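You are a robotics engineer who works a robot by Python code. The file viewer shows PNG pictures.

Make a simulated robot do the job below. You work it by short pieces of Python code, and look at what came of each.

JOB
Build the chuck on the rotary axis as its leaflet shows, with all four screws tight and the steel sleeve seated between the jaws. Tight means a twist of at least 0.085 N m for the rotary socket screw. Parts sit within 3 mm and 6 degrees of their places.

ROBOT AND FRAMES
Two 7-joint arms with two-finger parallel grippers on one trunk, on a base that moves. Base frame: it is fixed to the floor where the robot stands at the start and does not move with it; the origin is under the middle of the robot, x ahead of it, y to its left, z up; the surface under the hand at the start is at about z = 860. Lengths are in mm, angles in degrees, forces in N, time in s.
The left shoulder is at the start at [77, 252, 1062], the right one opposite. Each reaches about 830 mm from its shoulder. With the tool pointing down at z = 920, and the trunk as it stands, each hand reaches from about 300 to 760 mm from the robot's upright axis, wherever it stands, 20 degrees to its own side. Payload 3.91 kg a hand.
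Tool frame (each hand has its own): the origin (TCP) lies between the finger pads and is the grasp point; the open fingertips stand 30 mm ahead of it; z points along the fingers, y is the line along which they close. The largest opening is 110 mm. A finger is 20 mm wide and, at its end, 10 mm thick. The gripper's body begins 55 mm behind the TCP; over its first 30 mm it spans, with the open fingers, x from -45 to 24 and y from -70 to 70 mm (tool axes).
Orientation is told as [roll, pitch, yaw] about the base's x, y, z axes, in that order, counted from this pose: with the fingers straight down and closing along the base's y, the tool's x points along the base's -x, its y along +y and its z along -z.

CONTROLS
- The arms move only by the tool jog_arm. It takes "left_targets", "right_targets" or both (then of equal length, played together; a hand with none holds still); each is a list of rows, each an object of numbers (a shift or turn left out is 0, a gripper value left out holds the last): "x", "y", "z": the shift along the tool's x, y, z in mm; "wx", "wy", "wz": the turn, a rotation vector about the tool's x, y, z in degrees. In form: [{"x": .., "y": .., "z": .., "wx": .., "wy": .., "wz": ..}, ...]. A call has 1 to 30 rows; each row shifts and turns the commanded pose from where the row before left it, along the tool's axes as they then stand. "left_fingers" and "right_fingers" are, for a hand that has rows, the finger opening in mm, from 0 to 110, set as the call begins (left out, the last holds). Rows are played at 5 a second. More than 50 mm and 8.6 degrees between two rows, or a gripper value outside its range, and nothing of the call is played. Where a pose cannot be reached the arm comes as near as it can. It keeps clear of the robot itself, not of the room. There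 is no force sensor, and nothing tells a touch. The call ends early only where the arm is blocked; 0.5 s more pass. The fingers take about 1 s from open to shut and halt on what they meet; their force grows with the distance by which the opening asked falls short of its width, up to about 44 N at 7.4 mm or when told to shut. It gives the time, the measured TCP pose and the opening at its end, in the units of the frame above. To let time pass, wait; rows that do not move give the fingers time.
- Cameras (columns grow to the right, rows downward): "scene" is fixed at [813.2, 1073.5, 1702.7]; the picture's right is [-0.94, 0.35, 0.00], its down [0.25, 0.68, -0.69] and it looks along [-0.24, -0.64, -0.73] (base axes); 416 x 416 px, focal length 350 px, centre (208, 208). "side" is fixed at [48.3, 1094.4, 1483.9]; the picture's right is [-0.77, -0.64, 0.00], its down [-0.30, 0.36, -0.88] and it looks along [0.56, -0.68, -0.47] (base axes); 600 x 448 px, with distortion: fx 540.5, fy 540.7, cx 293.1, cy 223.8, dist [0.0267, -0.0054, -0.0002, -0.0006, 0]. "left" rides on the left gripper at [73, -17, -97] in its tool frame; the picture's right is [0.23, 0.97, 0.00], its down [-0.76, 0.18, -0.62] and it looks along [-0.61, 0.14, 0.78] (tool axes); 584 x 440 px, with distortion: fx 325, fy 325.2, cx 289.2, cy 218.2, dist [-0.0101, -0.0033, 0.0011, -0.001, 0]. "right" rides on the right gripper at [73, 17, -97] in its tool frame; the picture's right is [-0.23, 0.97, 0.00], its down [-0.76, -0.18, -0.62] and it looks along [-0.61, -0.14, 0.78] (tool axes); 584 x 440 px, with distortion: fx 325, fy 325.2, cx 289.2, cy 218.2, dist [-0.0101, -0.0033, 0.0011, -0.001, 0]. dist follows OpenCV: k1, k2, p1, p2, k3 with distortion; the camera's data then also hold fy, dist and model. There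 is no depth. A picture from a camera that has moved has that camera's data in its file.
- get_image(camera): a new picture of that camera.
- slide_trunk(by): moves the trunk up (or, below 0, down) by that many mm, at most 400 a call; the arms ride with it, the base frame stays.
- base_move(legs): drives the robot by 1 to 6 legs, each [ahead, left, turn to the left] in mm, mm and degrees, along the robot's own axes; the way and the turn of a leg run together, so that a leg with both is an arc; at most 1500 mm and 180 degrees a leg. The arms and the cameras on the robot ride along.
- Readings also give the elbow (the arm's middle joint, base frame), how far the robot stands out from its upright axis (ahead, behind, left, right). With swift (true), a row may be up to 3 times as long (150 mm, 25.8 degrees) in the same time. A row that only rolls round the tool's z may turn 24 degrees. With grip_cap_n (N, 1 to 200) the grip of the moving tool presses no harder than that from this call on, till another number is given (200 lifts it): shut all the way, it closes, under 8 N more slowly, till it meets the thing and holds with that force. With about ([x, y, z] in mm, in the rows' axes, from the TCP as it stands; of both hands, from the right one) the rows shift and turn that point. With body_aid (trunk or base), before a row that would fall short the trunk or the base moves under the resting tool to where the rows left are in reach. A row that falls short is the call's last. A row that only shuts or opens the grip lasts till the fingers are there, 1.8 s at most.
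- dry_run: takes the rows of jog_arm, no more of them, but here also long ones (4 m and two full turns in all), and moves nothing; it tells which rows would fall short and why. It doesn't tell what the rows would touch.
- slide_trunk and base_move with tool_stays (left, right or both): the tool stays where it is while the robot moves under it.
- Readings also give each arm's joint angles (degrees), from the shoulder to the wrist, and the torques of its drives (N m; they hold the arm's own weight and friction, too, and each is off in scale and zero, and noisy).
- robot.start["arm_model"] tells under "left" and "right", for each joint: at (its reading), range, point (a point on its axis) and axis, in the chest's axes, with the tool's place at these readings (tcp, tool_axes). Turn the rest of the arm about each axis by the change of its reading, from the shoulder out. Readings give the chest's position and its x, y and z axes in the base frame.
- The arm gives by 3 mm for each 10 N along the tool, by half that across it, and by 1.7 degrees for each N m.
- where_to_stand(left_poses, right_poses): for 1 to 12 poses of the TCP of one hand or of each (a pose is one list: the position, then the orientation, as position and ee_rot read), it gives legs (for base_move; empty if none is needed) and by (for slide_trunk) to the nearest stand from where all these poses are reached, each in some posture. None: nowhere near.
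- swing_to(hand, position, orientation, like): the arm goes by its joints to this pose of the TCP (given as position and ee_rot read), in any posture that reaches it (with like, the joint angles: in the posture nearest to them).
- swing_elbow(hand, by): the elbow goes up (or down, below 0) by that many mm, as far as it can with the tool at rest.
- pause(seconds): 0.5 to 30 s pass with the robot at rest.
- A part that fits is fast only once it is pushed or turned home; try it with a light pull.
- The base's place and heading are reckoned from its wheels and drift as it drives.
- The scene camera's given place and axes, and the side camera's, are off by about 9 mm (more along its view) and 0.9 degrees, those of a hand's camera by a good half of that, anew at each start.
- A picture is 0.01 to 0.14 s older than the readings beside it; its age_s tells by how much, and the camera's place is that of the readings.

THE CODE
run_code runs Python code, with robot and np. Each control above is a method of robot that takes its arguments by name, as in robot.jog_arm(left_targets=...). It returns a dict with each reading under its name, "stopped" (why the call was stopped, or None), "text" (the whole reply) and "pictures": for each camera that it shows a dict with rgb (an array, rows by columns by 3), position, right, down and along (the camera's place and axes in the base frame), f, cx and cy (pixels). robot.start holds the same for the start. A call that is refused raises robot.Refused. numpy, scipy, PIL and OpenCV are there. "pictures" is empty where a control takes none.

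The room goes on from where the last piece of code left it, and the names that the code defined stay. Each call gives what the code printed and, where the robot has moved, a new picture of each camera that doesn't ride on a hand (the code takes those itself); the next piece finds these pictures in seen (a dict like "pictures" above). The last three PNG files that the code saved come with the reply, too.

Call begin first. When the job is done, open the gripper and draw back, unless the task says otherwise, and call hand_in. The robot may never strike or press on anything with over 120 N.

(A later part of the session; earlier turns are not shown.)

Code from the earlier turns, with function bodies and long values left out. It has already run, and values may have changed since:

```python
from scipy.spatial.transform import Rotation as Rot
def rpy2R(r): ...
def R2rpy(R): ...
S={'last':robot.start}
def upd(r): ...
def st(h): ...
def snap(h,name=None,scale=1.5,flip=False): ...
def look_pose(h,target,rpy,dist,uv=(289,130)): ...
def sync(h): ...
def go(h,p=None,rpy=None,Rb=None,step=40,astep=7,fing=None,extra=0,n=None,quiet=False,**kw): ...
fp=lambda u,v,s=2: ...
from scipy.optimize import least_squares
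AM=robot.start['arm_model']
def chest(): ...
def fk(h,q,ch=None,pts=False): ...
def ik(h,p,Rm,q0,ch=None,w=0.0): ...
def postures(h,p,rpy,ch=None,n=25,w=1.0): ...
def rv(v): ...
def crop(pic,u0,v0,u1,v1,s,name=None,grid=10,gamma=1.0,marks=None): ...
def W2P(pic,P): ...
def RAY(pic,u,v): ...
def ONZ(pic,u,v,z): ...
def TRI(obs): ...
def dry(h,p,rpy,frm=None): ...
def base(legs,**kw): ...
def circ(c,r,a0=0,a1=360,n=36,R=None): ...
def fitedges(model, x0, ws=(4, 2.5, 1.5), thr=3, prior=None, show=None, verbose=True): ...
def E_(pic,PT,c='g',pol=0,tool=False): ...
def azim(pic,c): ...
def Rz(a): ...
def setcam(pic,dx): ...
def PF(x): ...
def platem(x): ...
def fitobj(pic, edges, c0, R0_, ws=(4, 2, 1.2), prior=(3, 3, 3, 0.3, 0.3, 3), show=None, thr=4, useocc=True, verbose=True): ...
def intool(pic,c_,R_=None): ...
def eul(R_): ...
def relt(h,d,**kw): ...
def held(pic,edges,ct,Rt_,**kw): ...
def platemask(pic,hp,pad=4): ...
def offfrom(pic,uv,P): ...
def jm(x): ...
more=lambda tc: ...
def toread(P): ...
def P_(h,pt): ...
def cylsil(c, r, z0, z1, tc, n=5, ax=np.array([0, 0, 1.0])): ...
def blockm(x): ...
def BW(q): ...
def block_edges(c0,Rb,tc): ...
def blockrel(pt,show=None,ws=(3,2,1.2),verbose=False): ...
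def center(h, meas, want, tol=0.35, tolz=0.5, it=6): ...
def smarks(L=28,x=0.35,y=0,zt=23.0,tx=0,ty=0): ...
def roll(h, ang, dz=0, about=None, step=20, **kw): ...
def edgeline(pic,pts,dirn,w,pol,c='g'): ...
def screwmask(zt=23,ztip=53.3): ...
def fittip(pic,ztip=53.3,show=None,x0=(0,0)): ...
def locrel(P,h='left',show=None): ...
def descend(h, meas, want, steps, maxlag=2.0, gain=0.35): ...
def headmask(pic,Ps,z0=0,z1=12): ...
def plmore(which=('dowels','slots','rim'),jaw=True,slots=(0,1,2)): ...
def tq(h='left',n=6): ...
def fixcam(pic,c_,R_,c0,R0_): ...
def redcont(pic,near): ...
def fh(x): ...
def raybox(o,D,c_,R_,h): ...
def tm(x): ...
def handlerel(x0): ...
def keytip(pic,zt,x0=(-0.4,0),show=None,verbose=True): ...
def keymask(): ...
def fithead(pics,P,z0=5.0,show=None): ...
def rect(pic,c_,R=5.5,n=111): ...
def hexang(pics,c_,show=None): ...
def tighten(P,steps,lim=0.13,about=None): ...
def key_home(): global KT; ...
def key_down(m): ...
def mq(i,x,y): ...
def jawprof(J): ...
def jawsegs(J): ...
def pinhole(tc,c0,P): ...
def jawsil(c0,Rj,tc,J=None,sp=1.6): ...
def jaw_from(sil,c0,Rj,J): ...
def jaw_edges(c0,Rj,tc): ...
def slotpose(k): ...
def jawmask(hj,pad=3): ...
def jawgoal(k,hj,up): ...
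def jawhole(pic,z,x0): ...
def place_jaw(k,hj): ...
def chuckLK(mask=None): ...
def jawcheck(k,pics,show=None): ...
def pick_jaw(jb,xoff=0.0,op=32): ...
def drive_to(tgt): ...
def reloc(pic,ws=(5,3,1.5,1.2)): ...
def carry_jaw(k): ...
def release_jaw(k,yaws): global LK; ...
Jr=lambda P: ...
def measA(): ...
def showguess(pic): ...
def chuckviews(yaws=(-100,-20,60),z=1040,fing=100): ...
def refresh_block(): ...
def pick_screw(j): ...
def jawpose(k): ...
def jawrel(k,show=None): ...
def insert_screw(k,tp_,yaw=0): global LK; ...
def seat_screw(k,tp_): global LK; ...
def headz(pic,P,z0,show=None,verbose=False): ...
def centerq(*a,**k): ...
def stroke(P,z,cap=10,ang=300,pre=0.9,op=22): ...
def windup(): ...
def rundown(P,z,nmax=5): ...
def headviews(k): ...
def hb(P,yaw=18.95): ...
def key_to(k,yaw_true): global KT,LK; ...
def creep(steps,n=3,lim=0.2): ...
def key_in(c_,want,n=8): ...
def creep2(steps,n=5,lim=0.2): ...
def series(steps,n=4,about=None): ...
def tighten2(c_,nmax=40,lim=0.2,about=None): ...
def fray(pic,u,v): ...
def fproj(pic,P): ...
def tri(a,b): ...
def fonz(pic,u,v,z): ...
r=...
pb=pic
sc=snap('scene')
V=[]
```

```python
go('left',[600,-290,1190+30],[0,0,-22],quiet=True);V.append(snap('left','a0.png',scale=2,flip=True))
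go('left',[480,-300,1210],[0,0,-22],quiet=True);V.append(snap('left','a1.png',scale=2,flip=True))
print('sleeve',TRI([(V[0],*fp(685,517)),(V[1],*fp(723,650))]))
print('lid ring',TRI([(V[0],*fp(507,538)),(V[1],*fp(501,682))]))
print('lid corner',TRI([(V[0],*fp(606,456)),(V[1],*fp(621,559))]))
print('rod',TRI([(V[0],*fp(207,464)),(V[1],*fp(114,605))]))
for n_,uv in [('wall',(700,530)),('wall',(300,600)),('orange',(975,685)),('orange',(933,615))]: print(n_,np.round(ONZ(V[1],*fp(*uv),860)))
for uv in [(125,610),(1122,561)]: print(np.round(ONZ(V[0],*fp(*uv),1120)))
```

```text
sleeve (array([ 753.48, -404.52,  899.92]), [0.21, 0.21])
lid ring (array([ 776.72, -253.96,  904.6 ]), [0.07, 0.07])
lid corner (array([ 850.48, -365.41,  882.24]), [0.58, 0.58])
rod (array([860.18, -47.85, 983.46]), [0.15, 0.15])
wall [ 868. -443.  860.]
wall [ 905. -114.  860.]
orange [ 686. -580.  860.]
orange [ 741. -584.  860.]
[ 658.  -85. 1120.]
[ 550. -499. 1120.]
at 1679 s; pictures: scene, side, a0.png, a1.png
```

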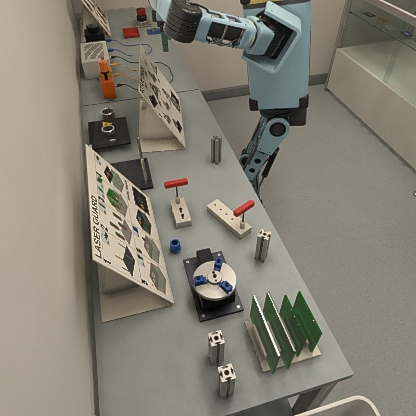

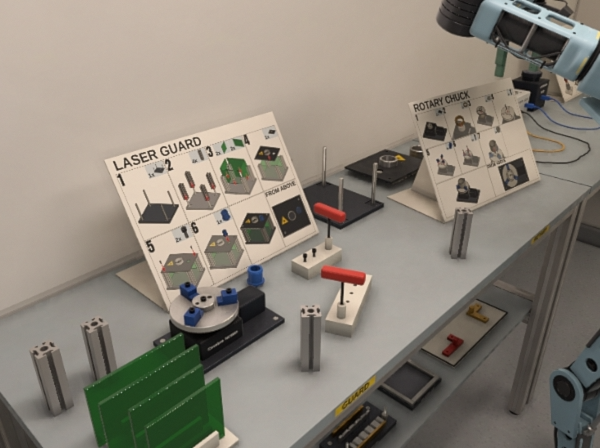

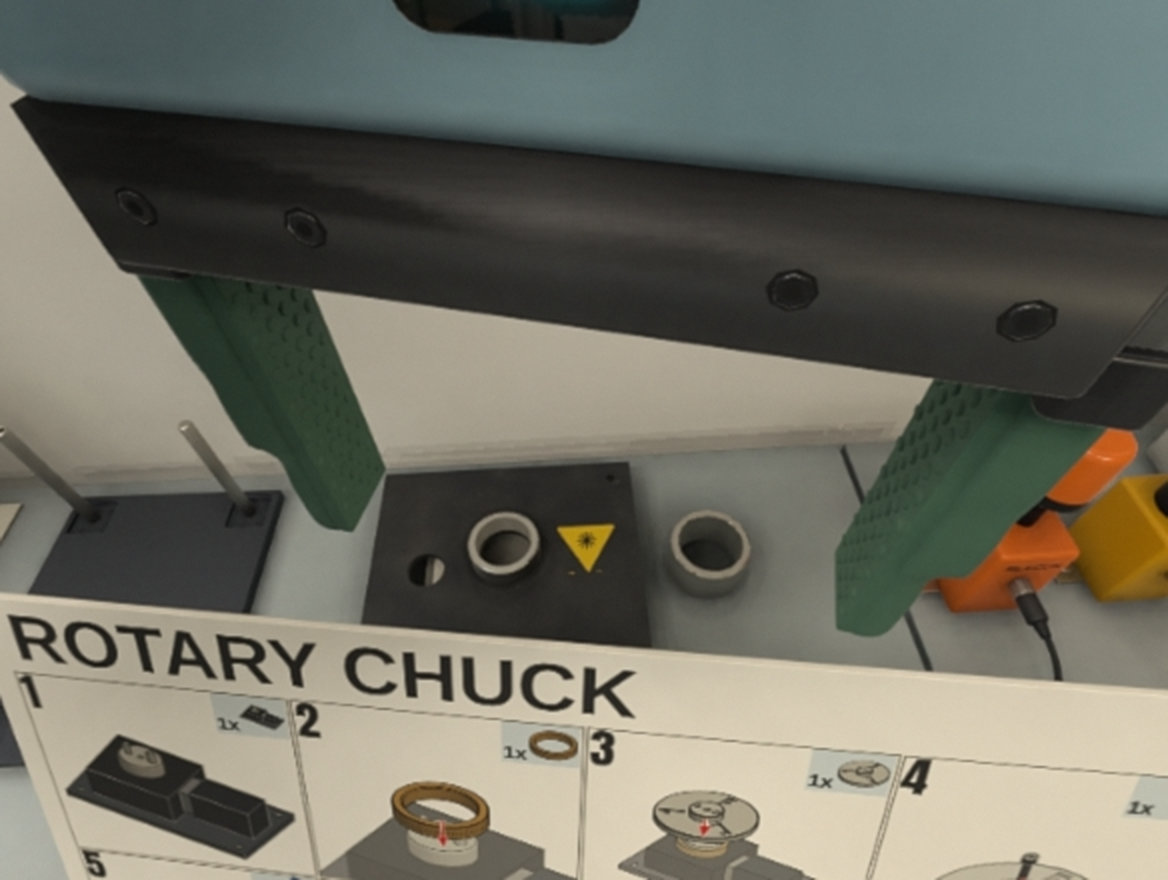

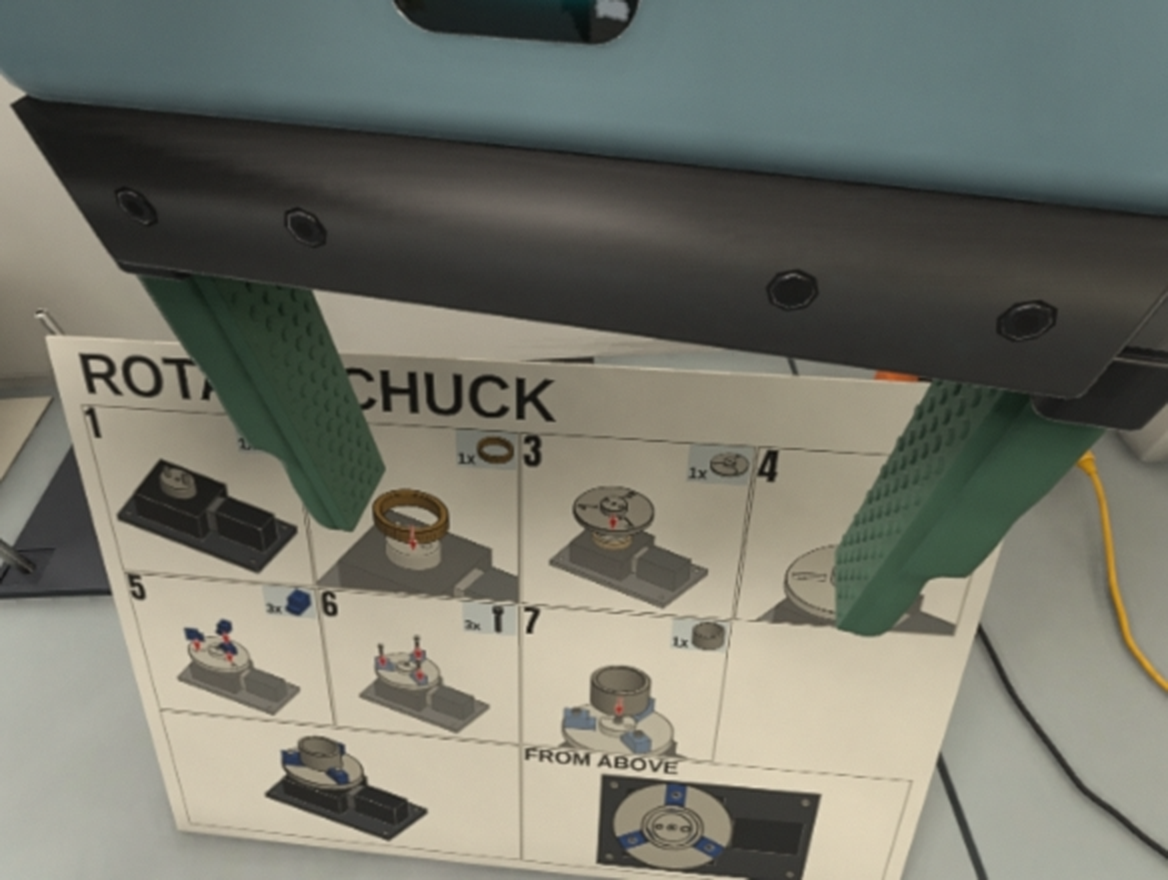

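```python
TLp,e=TRI([(V[0],*fp(125,610)),(V[3],*fp(48,336))]);print(TLp,e)
TRp=ONZ(V[0],*fp(1122,561),TLp[2]);BLp=ONZ(V[3],*fp(178,829),862);print(TRp,BLp,ONZ(V[3],*fp(520,861),862))
print('foot back',ONZ(V[1],*fp(977,874),862))
BRp=BLp+TRp-TLp
SL=np.array([753.5,-404.5,900])
LEAF=np.array([BLp+a*(BRp-BLp)+b*(TLp-BLp) for a in np.linspace(0,1,44) for b in np.linspace(0,1,30)])
def segd(P,a,b):
    t=np.clip((P-a)@(b-a)/((b-a)@(b-a)),0,1);return np.linalg.norm(P-(a+t[:,None]*(b-a)),axis=1).min()
def clear(q,ch=None,h='left'):
    p,Rm,J=fk(h,q,ch,True)
    return np.round([segd(LEAF,J[1],J[3]),segd(LEAF,J[3],J[5]),segd(LEAF,J[5],p),np.linalg.norm(LEAF-(p+Rm@[73,-17,-97]),axis=1).min()]),J
def chest_at(bx,by,hd,lev):
    xs=np.interp(lev,[0,90,180],[59,40,-10]);z=np.interp(lev,[0,90,180],[1076.7,1165.2,1256.2]);pt=np.interp(lev,[0,90,180],[32,24.9,9.1])
    return np.array([bx,by,0])+Rz(hd)@[xs,0,0]+[0,0,z],Rz(hd)@rv([0,pt,0])
print(chest_at(49.7,-246.1,-32.4,180),chest())
qn=np.array(S['last']['left_joint angles'])
for bx,by,hd,lev in [(100,-350,-32,180),(100,-450,-32,180),(100,-550,-32,180),(100,-350,-50,180),(100,-450,-50,180),(80,-350,-32,90),(80,-450,-32,90),(80,-450,-50,90)]:
    ch=chest_at(bx,by,hd,lev);q=qn.copy()
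    for z in (1200,1100,1000,912):
        q,e=ik('left',np.array([753.5,-404.5,z]),rpy2R([0,0,-15]),q,ch,1.0)
    c,J=clear(q,ch);print((bx,by,hd,lev),'e',round(e,1),'q',np.round(q).astype(int),'dist',c,'elbow',np.round(J[3]),'sh',np.round(J[1]))
```

```text
[ 657.5   -84.34 1120.23] [0.4, 0.4]
[ 549.85 -499.   1120.23] [508.59 -48.38 862.  ] [ 459.05 -252.    862.  ]
foot back [ 588.07 -504.36  862.  ]
(array([  41.26, -240.74, 1256.2 ]), array([[ 0.83,  0.54,  0.13],
       [-0.53,  0.84, -0.08],
       [-0.16,  0.  ,  0.99]])) (array([  42.5, -240.9, 1256.8]), array([[ 0.84,  0.53,  0.13],
       [-0.53,  0.85, -0.08],
       [-0.15, -0.  ,  0.99]]))
(100, -350, -32, 180) e 0.0 q [ 84  31 -90  55  84 -77  42] dist [ 88.  34. 174. 143.] elbow [ 566. -171. 1176.] sh [ 242. -141. 1253.]
(100, -450, -32, 180) e 0.0 q [ 82  47 -89  70  83 -76  41] dist [ 93.  37. 174. 143.] elbow [ 562. -176. 1182.] sh [ 242. -241. 1253.]
(100, -550, -32, 180) e 0.0 q [ 78  61 -86  77  83 -74  34] dist [110.  38. 174. 143.] elbow [ 538. -201. 1189.] sh [ 242. -341. 1253.]
(100, -350, -50, 180) e 0.0 q [ 77  63 -85  82  82 -74  55] dist [ 73.  55. 174. 143.] elbow [ 623. -139. 1190.] sh [ 299. -195. 1253.]
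(100, -450, -50, 180) e 0.0 q [ 66  78 -77  91  83 -71  49] dist [ 93.  60. 174. 143.] elbow [ 600. -157. 1205.] sh [ 299. -295. 1253.]
(80, -350, -32, 90) e 0.0 q [113  41 -97  74  91 -82  50] dist [ 51.  16. 174. 143.] elbow [ 596. -143. 1145.] sh [ 263. -167. 1157.]
(80, -450, -32, 90) e 0.0 q [112  57 -96  85  89 -82  45] dist [ 64.  13. 174. 143.] elbow [ 577. -155. 1145.] sh [ 263. -267. 1157.]
(80, -450, -50, 90) e 0.0 q [ 88  89 -72 101  88 -82  48] dist [ 58.  17. 174. 143.] elbow [ 589. -148. 1148.] sh [ 310. -333. 1157.]
at 1679 s; pictures: none, as the robot has not moved
```

```python
from scipy.optimize import minimize
def swivel_family(p,Rm,ch,h='left',q0=None):
    rg=np.array(AM[h]['range']);out=[];q=(qn if q0 is None else q0).copy()
    q,e=ik(h,p,Rm,q,ch,1.0)
    if e>1: return out
    for k in range(40):
        c,J=clear(q,ch,h);out.append((q.copy(),c,J[3].copy()))
        zt_=J[3][2]+10
        def f(x):
            pp,RR,JJ=fk(h,x,ch,True)
            return np.r_[pp-p,300*Rot.from_matrix(RR@Rm.T).as_rotvec(),0.3*(JJ[3][2]-zt_)]
        s=least_squares(f,np.clip(q,rg[:,0]+5.1,rg[:,1]-5.1),bounds=(rg[:,0]+5,rg[:,1]-5),max_nfev=30)
        if np.linalg.norm(s.fun)>1: break
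        q=s.x
    return out
for bx,by,hd,lev in [(100,-350,-32,180),(100,-450,-32,180),(100,-550,-32,180),(100,-350,-50,180),(100,-450,-50,180),(100,-550,-50,180),(100,-450,-70,180),(100,-350,-70,180)]:
    ch=chest_at(bx,by,hd,lev);fam=swivel_family(np.array([753.5,-404.5,912]),rpy2R([0,0,-15]),ch)
    print((bx,by,hd,lev))
    for q,c,el in fam[len(fam)//2::max(1,len(fam)//5)]+fam[-1:]: print('   ',np.round(q).astype(int),c,np.round(el))
```

```text
(100, -350, -32, 180)
    [  94   29 -113   55  101  -67   41] [113.  60. 174. 143.] [ 571. -183. 1216.]
    [  97   28 -119   55  106  -65   41] [121.  66. 174. 143.] [ 572. -188. 1226.]
    [  99   27 -125   55  112  -62   40] [129.  72. 174. 143.] [ 571. -195. 1236.]
    [ 102   25 -131   55  118  -59   38] [138.  77. 174. 143.] [ 570. -202. 1246.]
    [ 104   23 -138   55  124  -57   37] [147.  82. 174. 143.] [ 569. -212. 1256.]
    [ 104   23 -138   55  124  -57   37] [147.  82. 174. 143.] [ 569. -212. 1256.]
(100, -450, -32, 180)
    [  97   45 -116   70   99  -64   41] [125.  70. 174. 143.] [ 572. -192. 1232.]
    [ 103   43 -127   70  106  -59   39] [142.  81. 174. 143.] [ 574. -203. 1252.]
    [ 108   39 -138   70  114  -54   37] [159.  92. 174. 143.] [ 575. -219. 1272.]
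    [ 110   38 -142   70  118  -52   36] [166.  96. 174. 143.] [ 575. -227. 1280.]
(100, -550, -32, 180)
    [  99   59 -118   77   96  -63   34] [138.  69. 174. 143.] [ 551. -216. 1239.]
    [ 106   56 -130   77  103  -58   33] [152.  81. 174. 143.] [ 556. -227. 1259.]
    [ 112   53 -141   77  110  -53   31] [168.  92. 174. 143.] [ 560. -242. 1279.]
    [ 112   53 -141   77  110  -53   31] [168.  92. 174. 143.] [ 560. -242. 1279.]
(100, -350, -50, 180)
    [  99   61 -118   82   94  -63   55] [120.  91. 174. 143.] [ 631. -157. 1240.]
    [ 107   59 -130   82  100  -58   54] [140. 102. 174. 143.] [ 632. -169. 1260.]
    [ 113   55 -141   82  106  -53   53] [159. 112. 174. 143.] [ 632. -184. 1280.]
    [ 113   55 -141   82  106  -53   53] [159. 112. 174. 143.] [ 632. -184. 1280.]
(100, -450, -50, 180)
    [  95   77 -112   91   88  -65   50] [118.  80. 174. 143.] [ 607. -167. 1235.]
    [ 103   76 -122   91   90  -62   50] [127.  87. 174. 143.] [ 610. -172. 1245.]
    [ 110   75 -131   91   93  -60   49] [136.  93. 174. 143.] [ 612. -177. 1255.]
    [ 116   73 -139   91   95  -57   49] [146.  99. 174. 143.] [ 614. -183. 1265.]
    [ 116   73 -139   91   95  -57   49] [146.  99. 174. 143.] [ 614. -183. 1265.]
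(100, -550, -50, 180)
    [-24 107 -11  95 106 -45  37] [193. 115. 174. 143.] [ 593. -248. 1314.]
    [-28 113 -13  95 114 -39  33] [207. 125. 174. 143.] [ 599. -272. 1334.]
    [-32 120 -17  95 126 -32  26] [218. 134. 174. 143.] [ 605. -306. 1354.]
    [-40 132 -24  95 159 -23   3] [224. 144. 174. 143.] [ 610. -370. 1373.]
    [-40 132 -24  95 159 -23   3] [224. 144. 174. 143.] [ 610. -370. 1373.]
(100, -450, -70, 180)
    [ 17 112 -64 104 108 -34  45] [207. 141. 174. 143.] [ 640. -263. 1352.]
    [  9 113 -59 104 113 -30  43] [211. 144. 174. 143.] [ 642. -281. 1362.]
    [  0 116 -55 104 120 -26  38] [215. 148. 174. 143.] [ 644. -302. 1372.]
    [-10 119 -51 104 133 -21  29] [218. 152. 174. 143.] [ 646. -332. 1382.]
    [-21 124 -48 104 159 -16   7] [219. 155. 174. 143.] [ 645. -371. 1389.]
    [-21 124 -48 104 159 -16   7] [219. 155. 174. 143.] [ 645. -371. 1389.]
(100, -350, -70, 180)
    [-10 107 -28 100 104 -42  57] [191. 138. 174. 143.] [ 661. -213. 1325.]
    [-18 113 -26 100 111 -36  54] [203. 144. 174. 143.] [ 660. -239. 1345.]
    [-26 120 -26 100 125 -28  46] [214. 148. 174. 143.] [ 655. -277. 1365.]
    [-36 131 -29 100 159 -20  20] [223. 151. 174. 143.] [ 641. -339. 1382.]
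    [-36 131 -29 100 159 -20  20] [223. 151. 174. 143.] [ 641. -339. 1382.]
at 1679 s; pictures: none, as the robot has not moved
```

```python
for bx,by,hd,lev in [(80,-350,-70,180),(80,-420,-70,180),(80,-300,-85,180),(80,-380,-85,180),(80,-450,-85,180),(80,-500,-60,180)]:
    ch=chest_at(bx,by,hd,lev);q=qn.copy();print((bx,by,hd,lev))
    for z in (1230,1100,1000,912):
        q,e=ik('left',np.array([753.5,-404.5,z]),rpy2R([0,0,-15]),q,ch,1.0)
    fam=swivel_family(np.array([753.5,-404.5,912]),rpy2R([0,0,-15]),ch,q0=q)
    for q,c,el in fam[::max(1,len(fam)//4)]+fam[-1:]: print('   ',np.round(q).astype(int),c,np.round(el))
```

```text
(80, -350, -70, 180)
    [ 36  95 -59  95  93 -58  55] [144. 106. 174. 143.] [ 638. -169. 1265.]
    [  0 101 -30  95 100 -50  54] [171. 121. 174. 143.] [ 641. -191. 1295.]
    [-15 108 -24  95 109 -42  51] [194. 133. 174. 143.] [ 642. -222. 1325.]
    [-26 118 -24  95 126 -31  42] [214. 141. 174. 143.] [ 638. -270. 1355.]
    [-36 129 -28  95 159 -23  19] [225. 145. 174. 143.] [ 626. -333. 1374.]
(80, -420, -70, 180)
    [ 45 104 -76  99  98 -49  49] [177. 117. 174. 143.] [ 622. -207. 1300.]
    [ 25 106 -63  99 103 -44  47] [192. 126. 174. 143.] [ 626. -226. 1320.]
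    [  8 109 -52  99 110 -37  44] [205. 134. 174. 143.] [ 630. -251. 1340.]
    [ -7 114 -45  99 122 -30  38] [215. 141. 174. 143.] [ 632. -286. 1360.]
    [-25 124 -41  99 155 -21  13] [224. 148. 174. 143.] [ 629. -352. 1380.]
    [-25 124 -41  99 155 -21  13] [224. 148. 174. 143.] [ 629. -352. 1380.]
(80, -300, -85, 180)
    [ 48 109 -86  99 103 -44  55] [188. 133. 174. 143.] [ 650. -210. 1319.]
    [ 39 110 -80  99 106 -41  54] [195. 136. 174. 143.] [ 651. -222. 1329.]
    [ 30 110 -75  99 110 -38  52] [201. 139. 174. 143.] [ 651. -235. 1339.]
    [ 21 111 -70  99 115 -34  50] [207. 142. 174. 143.] [ 650. -250. 1349.]
    [ 11 113 -64  99 121 -31  46] [213. 145. 174. 143.] [ 648. -269. 1359.]
    [  1 115 -59  99 131 -26  39] [218. 147. 174. 143.] [ 645. -293. 1369.]
    [-13 119 -54  99 151 -21  24] [223. 149. 174. 143.] [ 639. -330. 1379.]
    [-13 119 -54  99 151 -21  24] [223. 149. 174. 143.] [ 639. -330. 1379.]
(80, -380, -85, 180)
    [ 48 117 -96 102 109 -35  44] [207. 138. 174. 143.] [ 634. -260. 1347.]
    [ 40 117 -93 102 114 -32  41] [212. 142. 174. 143.] [ 636. -277. 1357.]
    [ 30 117 -88 102 121 -28  37] [216. 145. 174. 143.] [ 638. -297. 1367.]
    [ 18 117 -82 102 133 -23  29] [219. 149. 174. 143.] [ 639. -325. 1377.]
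    [  1 119 -74 102 159 -18   8] [221. 152. 174. 143.] [ 638. -368. 1386.]
    [  1 119 -74 102 159 -18   8] [221. 152. 174. 143.] [ 638. -368. 1386.]
(80, -450, -85, 180)
    [  51  122 -107  102  115  -30   31] [213. 139. 174. 143.] [ 618. -303. 1360.]
    [  43  121 -104  102  123  -26   26] [216. 144. 174. 143.] [ 624. -325. 1370.]
    [ 31 120 -99 102 138 -21  15] [217. 149. 174. 143.] [ 630. -355. 1380.]
    [ 31 120 -99 102 138 -21  15] [217. 149. 174. 143.] [ 630. -355. 1380.]
(80, -500, -60, 180)
    [ 42  99 -69  95  95 -54  41] [163.  99. 174. 143.] [ 589. -212. 1279.]
    [ 18 101 -50  95 100 -49  40] [180. 110. 174. 143.] [ 595. -227. 1299.]
    [  2 105 -40  95 106 -43  39] [196. 120. 174. 143.] [ 601. -247. 1319.]
    [-10 110 -34  95 115 -37  35] [209. 129. 174. 143.] [ 607. -272. 1339.]
    [-21 117 -32  95 129 -30  26] [219. 137. 174. 143.] [ 612. -310. 1359.]
    [-28 122 -32  95 143 -25  17] [223. 142. 174. 143.] [ 613. -339. 1369.]
at 1679 s; pictures: none, as the robot has not moved
```

```python
sc=snap('scene')
print('cabinet',fonz(sc,335,92,0),fonz(sc,415,140,0),'back wall',fonz(sc,205,100,0),fonz(sc,330,82,0))
go('left',[480,-250,1270],[0,0,-22])
print(S['last']['stands out'])
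```

```text
cabinet [-1446. -1456.     0.] [-1603.  -558.     0.] back wall [ -208. -1755.     0.] [-1517. -1646.     0.]
left [ 480.1 -250.7 1268.7] [0.1, -0.1, -22.3] err [ 0.1 -0.7 -1.3] [ 0.05 -0.13 -0.3 ] g 110.0 J [ 129   49  -90  111  117 -104   76] elb [ 495   44 1375]
[414.0, 280.0, 547.0, 592.0]
at 1680 s; pictures: scene, side
```

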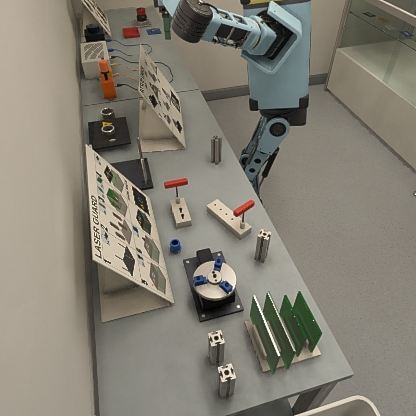

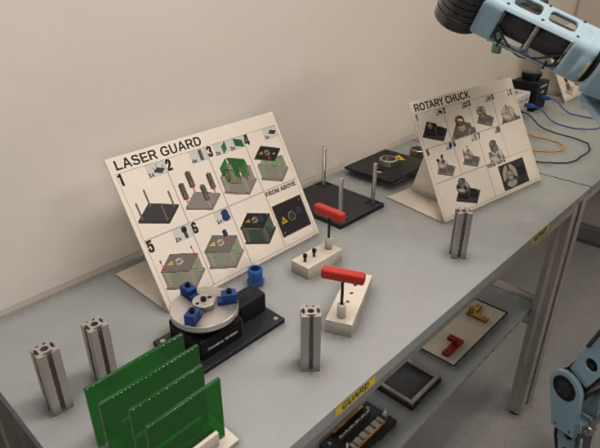

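```python
base([[0,0,-44]])
drive_to([68,-350])
st('left');st('right');print(S['last']['left_elbow'],S['last']['stands out'])
dry('left',[[560,-500,1260],[700,-400,1230],[753,-404,1200],[753,-404,1050],[753,-404,912]],[[0,0,-50],[0,0,-25],[0,0,-15],[0,0,-15],[0,0,-15]])
```

```text
None [52.0, -249.1, -77.9] 1682.1 []
stopped in leg 1: the robot was blocked (the scanner: something stands in the base's way); the commanded pose is now the measured one [60.3, -291.3, -78.2] 1685.6 []
left [354.2, -604.0, 1269.3] [0.3, -0.1, -68.1] grip 110.0 J [128.6, 48.8, -89.8, 111.1, 116.9, -103.7, 75.6] t 1685.6
right [-168.1, -677.8, 1319.5] [0.2, -0.1, -78.1] grip 109.7 J [132.5, 59.1, -83.8, 110.8, 121.1, -114.9, 59.9] t 1685.6
[575.2, -408.8, 1377.3] [414.0, 280.0, 547.0, 592.0]
left hand would fall short: row 5, 6, 7, 8, 9, 10, 11, 12, 13 (row 5: joint 1, 6 at its end (1 is at the shoulder); short by 39.0 mm and 5.0 degrees; another posture of the arm reaches the last pose; with body_aid the robot looks for a place from which the rows are in reach)
at 1686 s; pictures: scene, side
```

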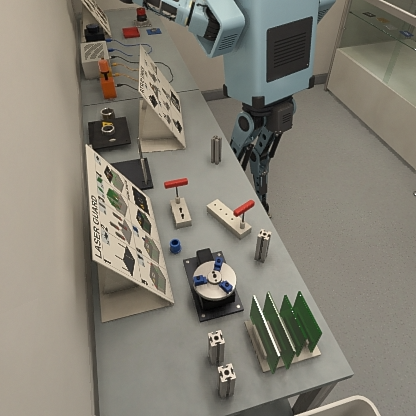

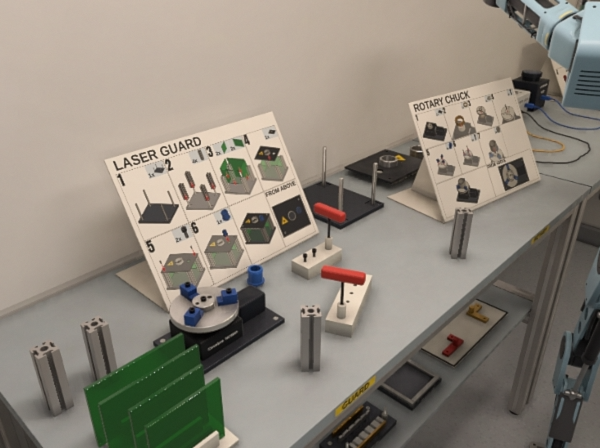

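```python
ch=chest();qn=np.array(S['last']['left_joint angles'])
q=np.array([40,105,-70,99,103,-44,55.])
for p,yw in [([753.5,-404.5,912],-15),([753.5,-404.5,1000],-15),([753.5,-404.5,1100],-15),([740,-404.5,1190],-15),([680,-420,1220],-20),([600,-440,1240],-30),([500,-520,1250],-45),([400,-580,1260],-60)]:
    q,e=ik('left',np.array(p,float),rpy2R([0,0,yw]),q,ch,1.0);c,J=clear(q);print(p,round(e,1),np.round(q).astype(int),c,np.round(J[3]))
print(qn)
for p,yw in [([600,-440,1240],-30),([753.5,-404.5,912],-15)]:
    print(p);postures('left',p,[0,0,yw])
```

```text
[753.5, -404.5, 912] 0.0 [ 44  98 -71  90  98 -55  54] [155. 110. 174. 143.] [ 633. -179. 1275.]
[753.5, -404.5, 1000] 0.0 [ 51 105 -67  95 100 -67  54] [187. 150. 173. 103.] [ 622. -151. 1308.]
[753.5, -404.5, 1100] 0.0 [ 43 113 -49  96 108 -76  51] [232. 214. 173. 126.] [ 607. -141. 1356.]
[740, -404.5, 1190] 0.0 [ 39 120 -37  95 115 -85  50] [266. 271. 175. 188.] [ 588. -136. 1396.]
[680, -420, 1220] 0.0 [ 40 122 -31 105 118 -87  56] [277. 290. 146. 199.] [ 578. -129. 1410.]
[600, -440, 1240] 0.0 [ 38 123 -20 116 121 -89  60] [283. 305. 124. 221.] [ 574. -133. 1419.]
[500, -520, 1250] 0.0 [  7 121  18 119 125 -88  66] [277. 314. 141. 254.] [ 589. -225. 1433.]
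[400, -580, 1260] 0.0 [-23 128  54 115 125 -90  70] [274. 315. 220. 312.] [ 578. -328. 1435.]
[ 128.6   48.8  -89.8  111.1  116.9 -103.7   75.6]
[600, -440, 1240]
[  38  124  -20  116  -58   88 -121] margin 23 elbow [ 572. -133. 1422.]
[ 38 123 -20 116 121 -89  60] margin 24 elbow [ 574. -133. 1419.]
[ 125  -15   81  116 -120  -92  -56] margin 8 elbow [ 312. -549. 1406.]
[126 -15  82 116  60  91 125] margin 8 elbow [ 311. -547. 1408.]
[753.5, -404.5, 912]
[ -32   69   33   90 -106   80 -128] margin 34 elbow [ 608. -139. 1161.]
[-49 138 -40  90  34  29 158] margin 9 elbow [ 583. -407. 1360.]
[-29  68  32  90  73 -82  51] margin 33 elbow [ 605. -138. 1153.]
[  43   98  -70   90  -82   55 -126] margin 46 elbow [ 634. -180. 1276.]
[ 85  14 106  90 -76 -78 -44] margin 37 elbow [ 478. -526. 1172.]
[  -3  105  -37   90  -67   43 -131] margin 41 elbow [ 634. -221. 1319.]
[166  70 147  90 121 -38  45] margin 0 elbow [ 632. -244. 1336.]
[ 18 100 -50  90 104 -50  52] margin 47 elbow [ 635. -195. 1295.]
[ 89  16 109  90 100  74 135] margin 37 elbow [ 485. -527. 1192.]
at 1686 s; pictures: none, as the robot has not moved
```

```python
for p,yw,q0 in [([500,-520,1270],-45,[7,121,18,119,125,-88,66]),([560,-460,1270],-35,[38,123,-20,116,121,-89,60])]:
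    q1,e=ik('left',np.array(p,float),rpy2R([0,0,yw]),np.array(q0,float),ch,1.0);print(np.round(q1))
    for t in np.linspace(0,1,7):
        q=qn+(q1-qn)*t;pp,RR=fk('left',q);c,J=clear(q);print('  ',np.round(pp),np.round(RR[:,2],2),c,np.round(J[3]))
```

```text
[  8. 122.  20. 116. 127. -90.  65.]
   [ 355. -604. 1270.] [ 0.  0. -1.] [236. 255. 268. 346.] [ 577. -408. 1375.]
   [ 392. -593. 1240.] [-0.29  0.01 -0.96] [170. 178. 220. 290.] [ 617. -371. 1296.]
   [ 448. -568. 1218.] [-0.45 -0.04 -0.89] [131. 136. 157. 236.] [ 638. -303. 1251.]
   [ 503. -531. 1211.] [-0.45 -0.12 -0.88] [134. 136. 107. 212.] [ 641. -231. 1254.]
   [ 538. -499. 1226.] [-0.34 -0.15 -0.93] [179. 181. 107. 222.] [ 631. -181. 1301.]
   [ 539. -494. 1254.] [-0.17 -0.1  -0.98] [241. 254. 135. 249.] [ 611. -177. 1373.]
   [ 500. -520. 1270.] [-0. -0. -1.] [282. 322. 159. 272.] [ 584. -224. 1440.]
[ 31. 124.  -6. 117. 126. -92.  62.]
   [ 355. -604. 1270.] [ 0.  0. -1.] [236. 255. 268. 346.] [ 577. -408. 1375.]
   [ 397. -591. 1241.] [-0.25  0.02 -0.97] [178. 188. 216. 290.] [ 616. -368. 1305.]
   [ 450. -565. 1217.] [-0.4  -0.02 -0.92] [142. 147. 154. 236.] [ 638. -303. 1263.]
   [ 505. -527. 1205.] [-0.43 -0.09 -0.9 ] [139. 141. 100. 207.] [ 641. -229. 1259.]
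   [ 547. -486. 1212.] [-0.35 -0.12 -0.93] [173. 174.  92. 208.] [ 629. -169. 1294.]
   [ 567. -459. 1238.] [-0.19 -0.09 -0.98] [235. 241. 118. 230.] [ 605. -140. 1359.]
   [ 560. -460. 1270.] [-0. -0. -1.] [288. 321. 150. 258.] [ 572. -153. 1434.]
at 1686 s; pictures: none, as the robot has not moved
```

```python
go('left',[354,-604,1290],[0,0,-68],fing=30)
q1,e=ik('left',np.array([470,-540,1295.]),rpy2R([0,0,-48]),np.array([7,121,18,119,125,-88,66.]),ch,1.0);print(np.round(q1),e)
r=upd(robot.swing_to(hand='left',position=[470,-540,1295],orientation=[0,0,-48],like=[float(a) for a in q1]));sync('left')
print(r['stopped']);st('left');print(r['left_elbow'],r['chest position'],r['robot x, y, heading'])
dry('left',[[600,-440,1260],[690,-410,1230],[753,-404,1190],[753,-404,1050],[753,-404,912]],[[0,0,-30],[0,0,-20],[0,0,-15],[0,0,-15],[0,0,-15]])
```

```text
left [ 352.8 -603.9 1290.5] [-0.1, 0.3, -68.1] err [-1.2  0.1  0.5] [ 0.24  0.2  -0.1 ] g 30.2 J [ 130   48  -88  108  119 -106   75] elb [ 571 -407 1382]
[ -1. 125.  32. 113. 129. -93.  67.] 0.0018554122839658193
Traceback (most recent call last):
  File "code180", line 3, in <module>
    r=upd(robot.swing_to(hand='left',position=[470,-540,1295],orientation=[0,0,-48],like=[float(a) for a in q1]));sync('left')
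          ~~~~~~~~~~~~~~^^^^^^^^^^^^^^^^^^^^^^^^^^^^^^^^^^^^^^^^^^^^^^^^^^^^^^^^^^^^^^^^^^^^^^^^^^^^^^^^^^^^^^^^
Refused: it found no way there; nothing moved
at 1686 s; pictures: scene, side
```

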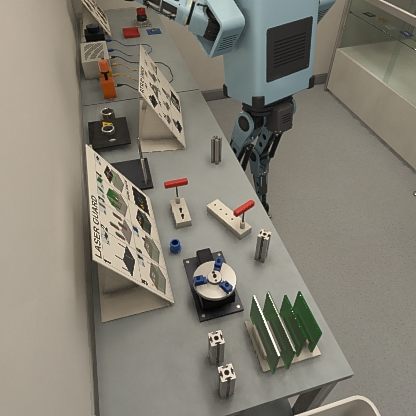

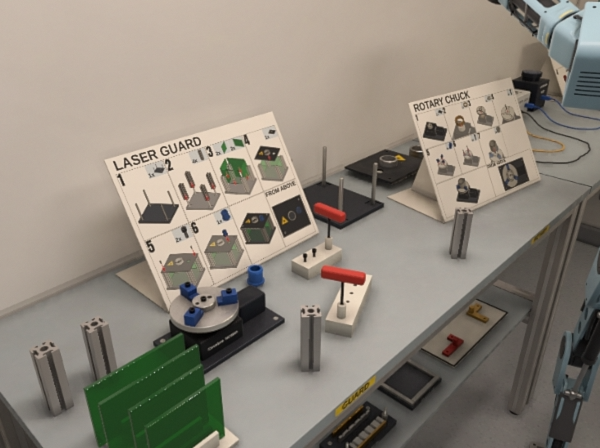

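```python
qn=np.array(S['last']['left_joint angles'])
qm=(qn+q1)/2;pm,Rm_=fk('left',qm);print(np.round(qm),np.round(pm),R2rpy(Rm_),clear(qm)[0])
def swing(q):
    p,Rm_=fk('left',q)
    r=upd(robot.swing_to(hand='left',position=[float(a) for a in p],orientation=[float(a) for a in R2rpy(Rm_)],like=[float(a) for a in q]));sync('left')
    print(r['stopped']);st('left');print(r['left_elbow'],r['chest position'],r['robot x, y, heading']);return r
r=swing(qm)
if np.abs(np.array(r['left_joint angles'])-qm).max()<25: r=swing(q1)
```

```text
[ 65.  86. -28. 111. 124. -99.  71.] [ 517. -526. 1233.] [-25.77  15.34 -43.98] [136. 138. 121. 230.]
None
left [517.5, -525.7, 1233.5] [-26.0, 15.3, -44.1] grip 30.2 J [64.3, 85.9, -28.9, 110.2, 123.5, -99.2, 70.4] t 1689.6
[639.8, -225.2, 1259.0] [54.8, -280.8, 1259.6] [60.3, -291.4, -78.2]
None
left [468.1, -536.5, 1300.7] [-0.3, -0.8, -47.9] grip 30.2 J [-0.3, 124.9, 32.6, 113.1, 129.3, -93.1, 67.3] t 1692.8
[576.4, -249.1, 1454.5] [54.7, -281.5, 1257.3] [60.3, -291.4, -78.2]
at 1693 s; pictures: scene, side
```

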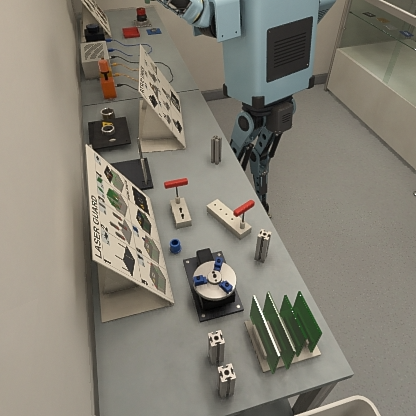

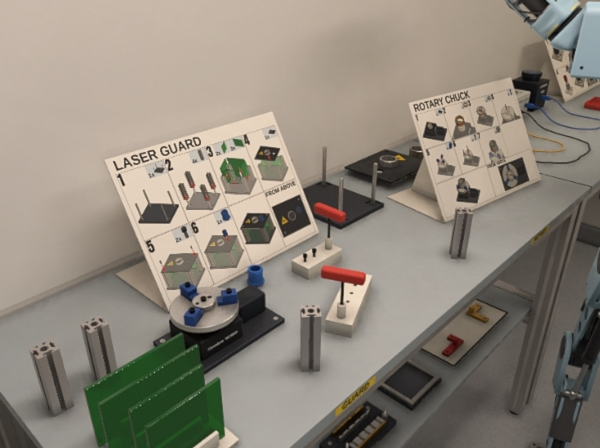

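```python
def gc(p,yw,**kw):
    r=go('left',p,[0,0,yw],quiet=True,**kw);q=np.array(r['left_joint angles'])
    print(np.round(r['left_position'],1),r['left_ee_rot'],np.round(q).astype(int),'clear',clear(q)[0],'elbow',np.round(r['left_elbow']),'chest z',r['chest position'][2],r['stopped']);return r
gc([560,-400,1270],-30,fing=110,step=25);V=[snap('left','a0.png',scale=2,flip=True)]
gc([680,-360,1235],-45,step=25);V.append(snap('left','a1.png',scale=2,flip=True))
```

```text
[ 559.7 -402.  1271.9] [0.0, 0.2, -30.3] [  59  113  -20  123  122 -107   71] clear [238. 241. 152. 264.] elbow [ 594. -113. 1355.] chest z 1257.6 None
[ 679.1 -361.  1235.3] [0.0, 0.3, -45.1] [ 61 122 -41 108 113 -98  28] clear [261. 264. 148. 214.] elbow [ 568.  -78. 1370.] chest z 1257.4 None
at 1696 s; pictures: scene, side, a0.png, a1.png
```

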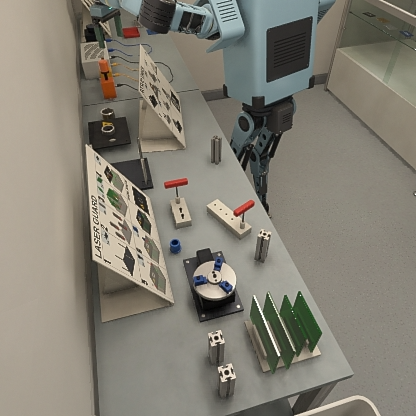

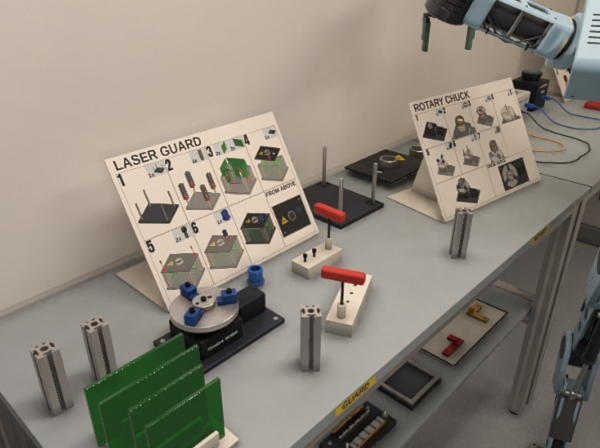

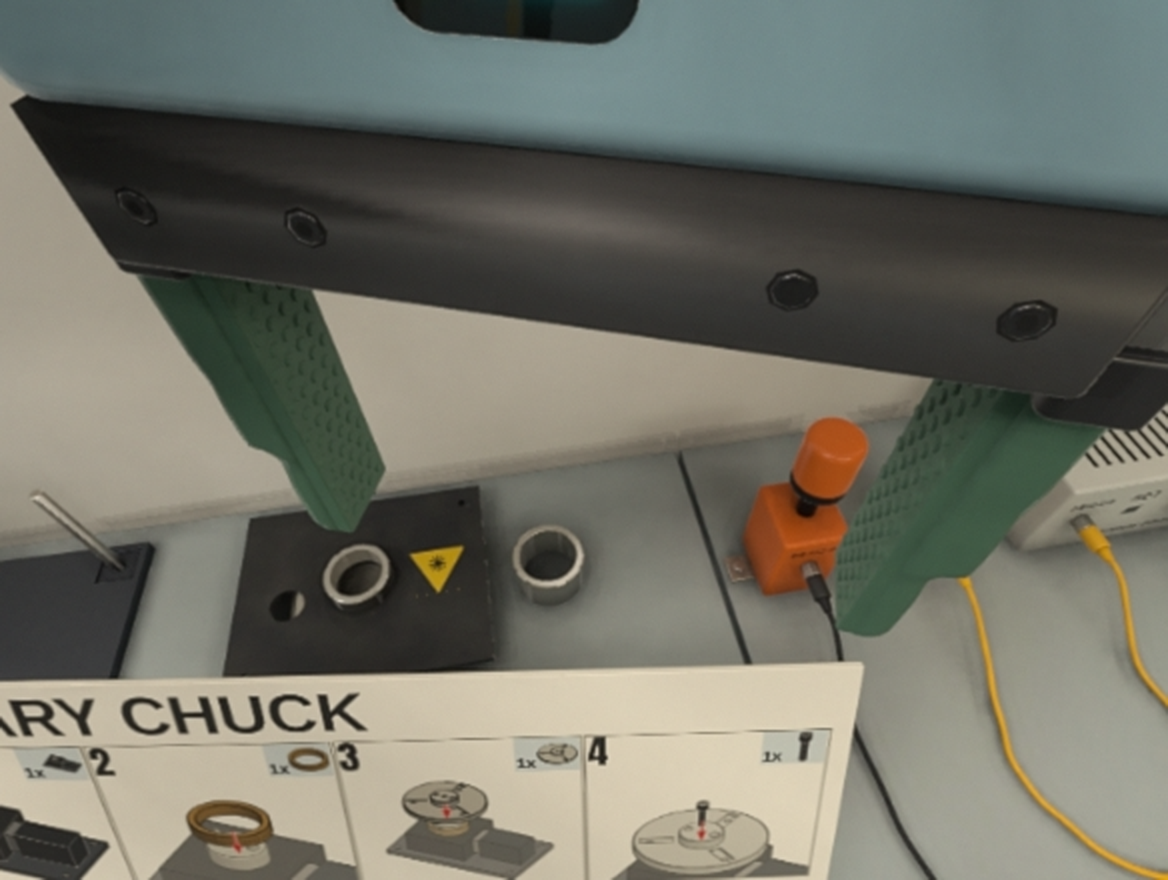

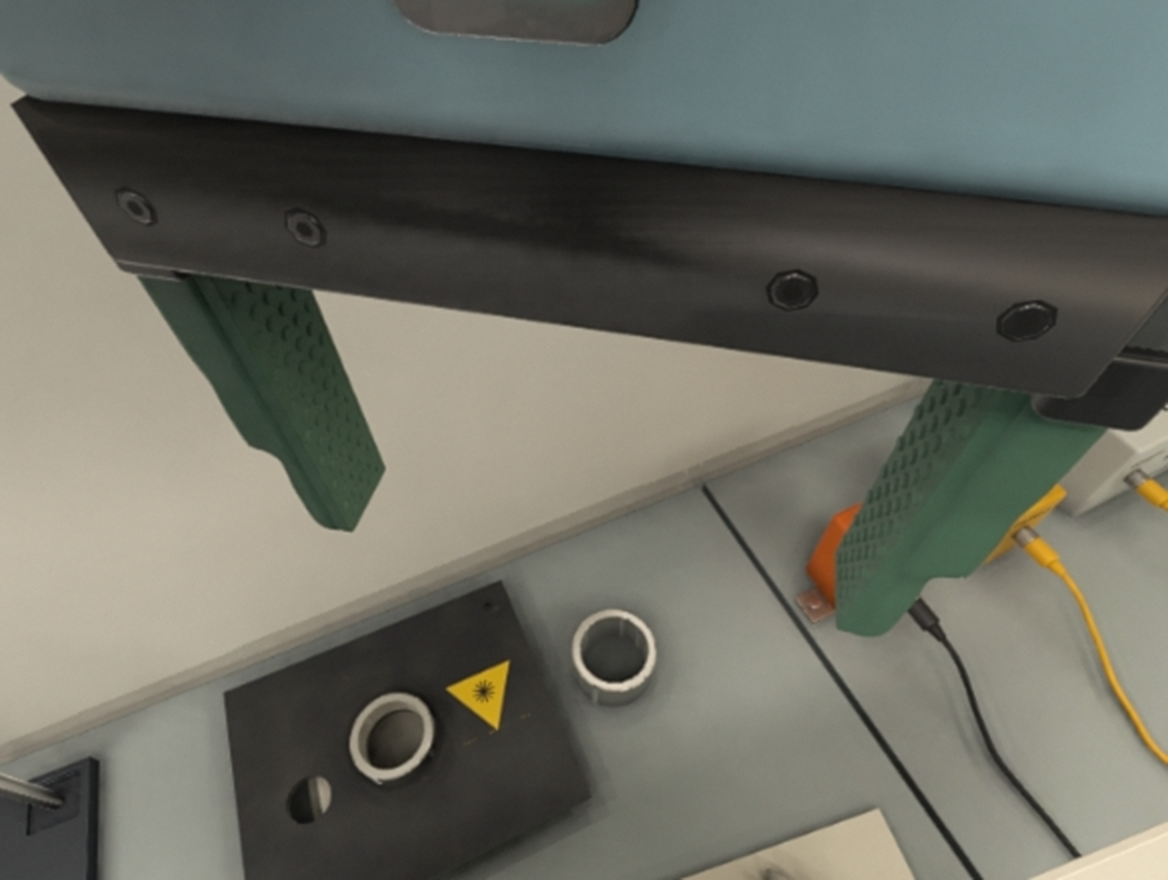

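```python
SL,e=TRI([(V[0],*fp(549,556)),(V[1],*fp(614,650))]);print(SL,e,ONZ(V[1],*fp(614,650),900))
TR2=ONZ(V[0],*fp(862,662),1120);M2=ONZ(V[0],*fp(10,680),1120);d=(M2-TR2)/np.linalg.norm(M2-TR2);d0=(TLp-TRp)/np.linalg.norm(TLp-TRp)
dy=np.degrees(np.arctan2(d[1],d[0])-np.arctan2(d0[1],d0[0]));print(TR2,TRp,dy)
LEAF=(LEAF-TRp)@Rz(dy).T+TR2
print('lid',ONZ(V[1],*fp(501,581),882),ONZ(V[1],*fp(591,795),882),'wall',ONZ(V[1],*fp(560,545),860),ONZ(V[1],*fp(700,485),860),'foot',ONZ(V[1],*fp(878,808),862))
gc([SL[0]-15,SL[1]+10,1190],-60,step=20,fing=84)
gc([SL[0]-8,SL[1]+5,1120],-70,step=15)
pic=snap('left','a0.png',scale=2,flip=True);sc=snap('scene');crop(sc,65,0,245,200,5,'a1.png',gamma=0.8)
```

```text
[ 751.28 -424.75  893.29] [0.74, 0.74] [ 748.78 -422.51  900.  ]
[ 543.02 -508.6  1120.  ] [ 549.85 -499.   1120.23] -1.6558908138284305
lid [ 846.31 -383.56  882.  ] [ 684.41 -362.52  882.  ] wall [ 860.38 -443.86  860.  ] [ 845.44 -580.96  860.  ] foot [ 581.08 -516.97  862.  ]
[ 735.3 -415.2 1190.5] [-0.3, 0.4, -60.0] [ 55 109 -38  95 104 -98  11] clear [215. 216. 175. 194.] elbow [ 612. -136. 1333.] chest z 1257.4 None
[ 740.3 -421.2 1119.9] [-0.2, -0.1, -70.0] [ 55 108 -50  97 102 -86   1] clear [207. 202. 166. 147.] elbow [ 614. -139. 1322.] chest z 1257.4 None
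at 1699 s; pictures: scene, side, a0.png, a1.png
```

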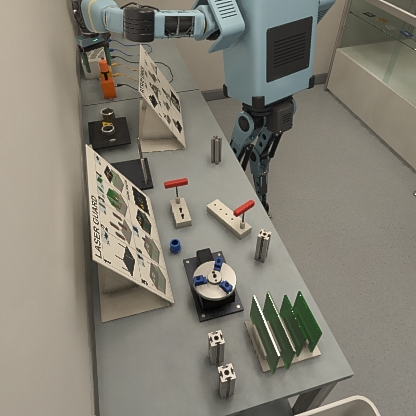

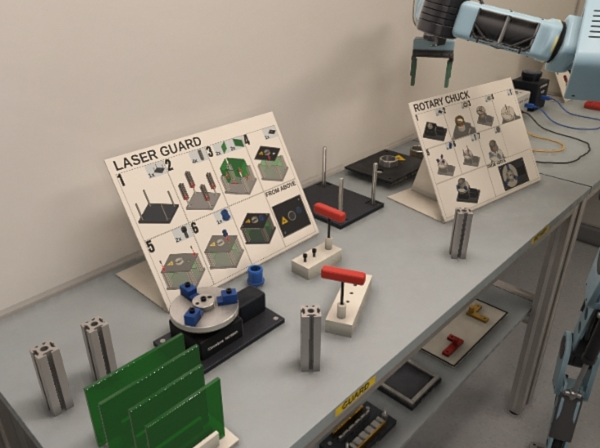

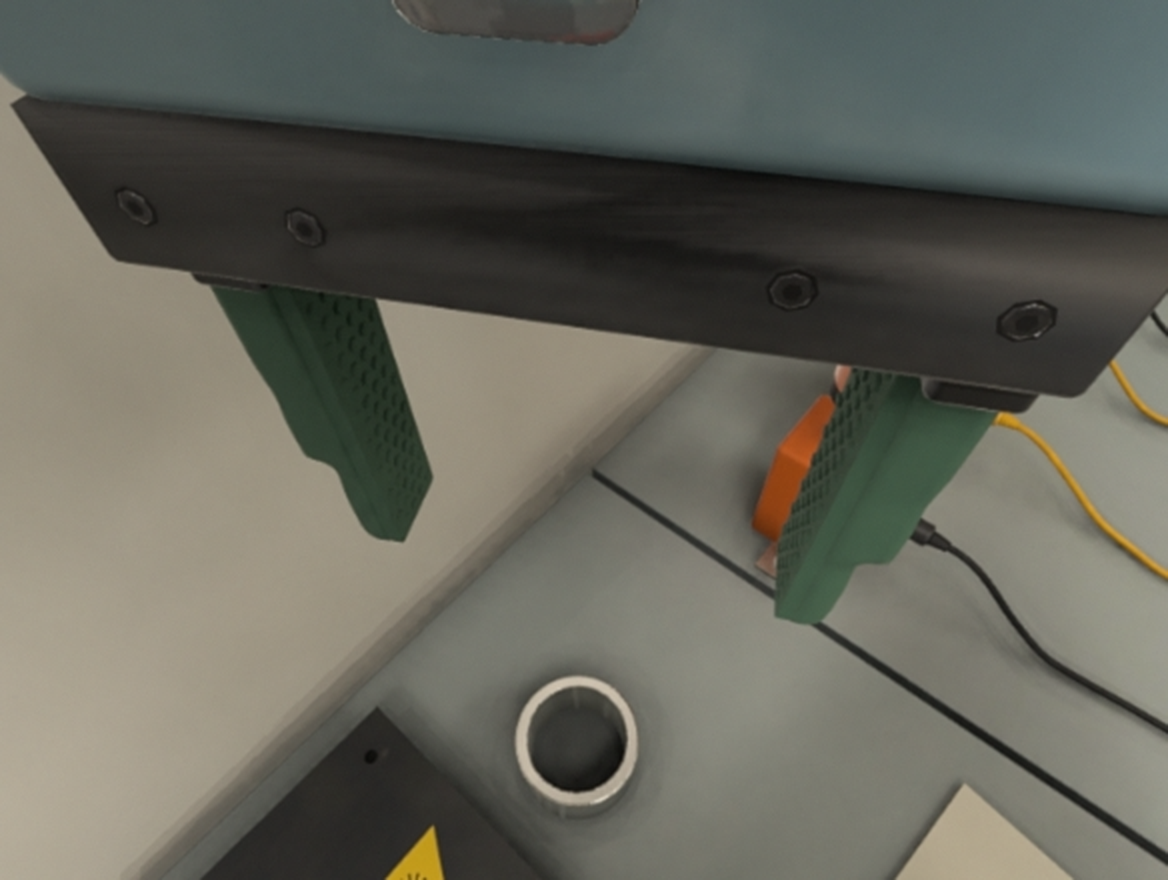

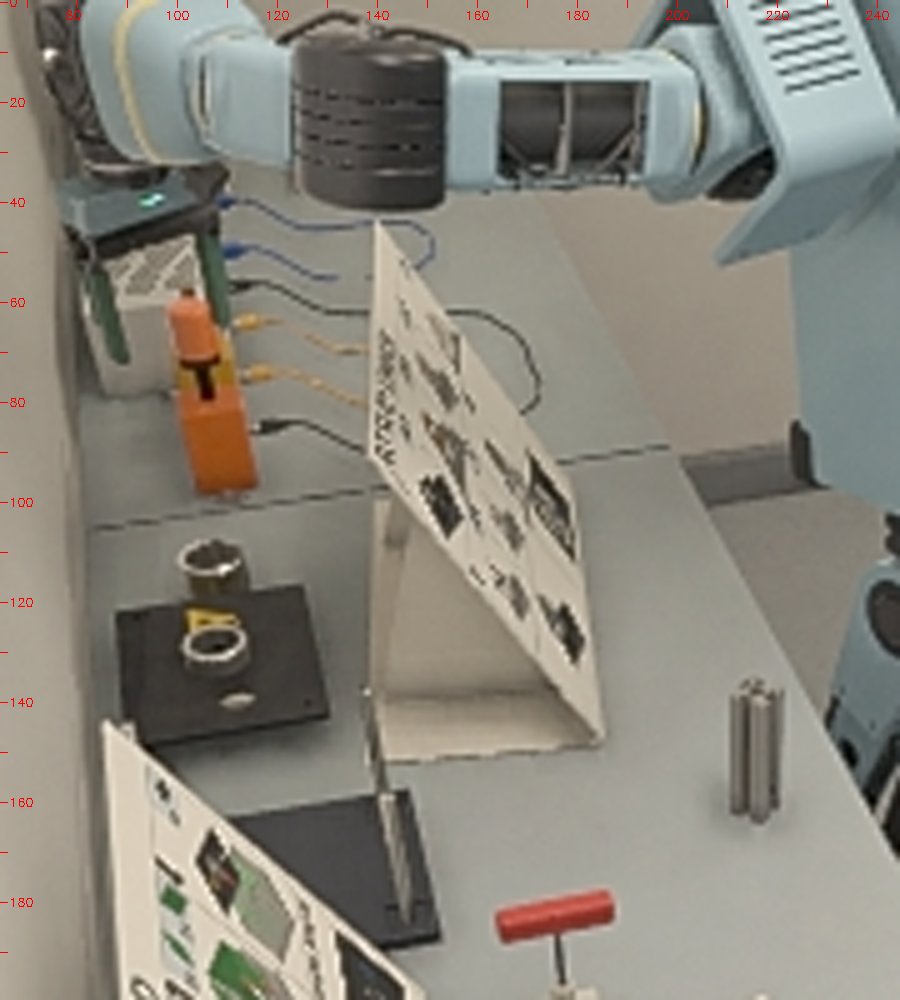

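```python
V=[pic]
for z in (1070,1020,975):
    r=gc([SL[0]-3,SL[1]+2,z],-70,step=12);V.append(snap('left'))
    if r.get('bad') or clear(np.array(r['left_joint angles']))[0][:2].min()<105: break
def sleevefit(V,x0,ws=(8,4,2),show=None,prior=None):
    def m(x):
        out=[]
        for p in V:
            A=azim(p,x0[:3]);out+=[E_(p,circ(x[:3],x[3],A+70,A+290,24),'g',-1),E_(p,circ(x[:3],x[4],A-110,A+110,24),'g',1)]
        return out
    return fitedges(m,x0,ws=ws,show=show,prior=prior)
pic=V[-1];crop(pic,180,20,400,220,5,'a0.png',marks=W2P(pic,circ([749,-422.5,898],29.3,n=30)[0]))
sc=snap('scene');crop(sc,65,0,245,200,5,'a1.png',gamma=0.8)
```

```text
[ 747.4 -423.4 1070.7] [-0.2, -0.1, -69.9] [ 53 106 -56  96 101 -79   1] clear [197. 182. 173. 126.] elbow [ 617. -146. 1315.] chest z 1257.4 None
[ 746.5 -424.1 1020.9] [-0.2, -0.1, -69.9] [ 51 104 -61  95  99 -71   1] clear [186. 158. 173. 116.] elbow [ 623. -158. 1305.] chest z 1257.4 None
[ 745.5 -422.9  974.4] [-0.2, -0.1, -69.9] [ 48 101 -65  94  98 -65   1] clear [173. 135. 172. 125.] elbow [ 629. -169. 1292.] chest z 1257.4 None
at 1703 s; pictures: scene, side, a0.png, a1.png
```

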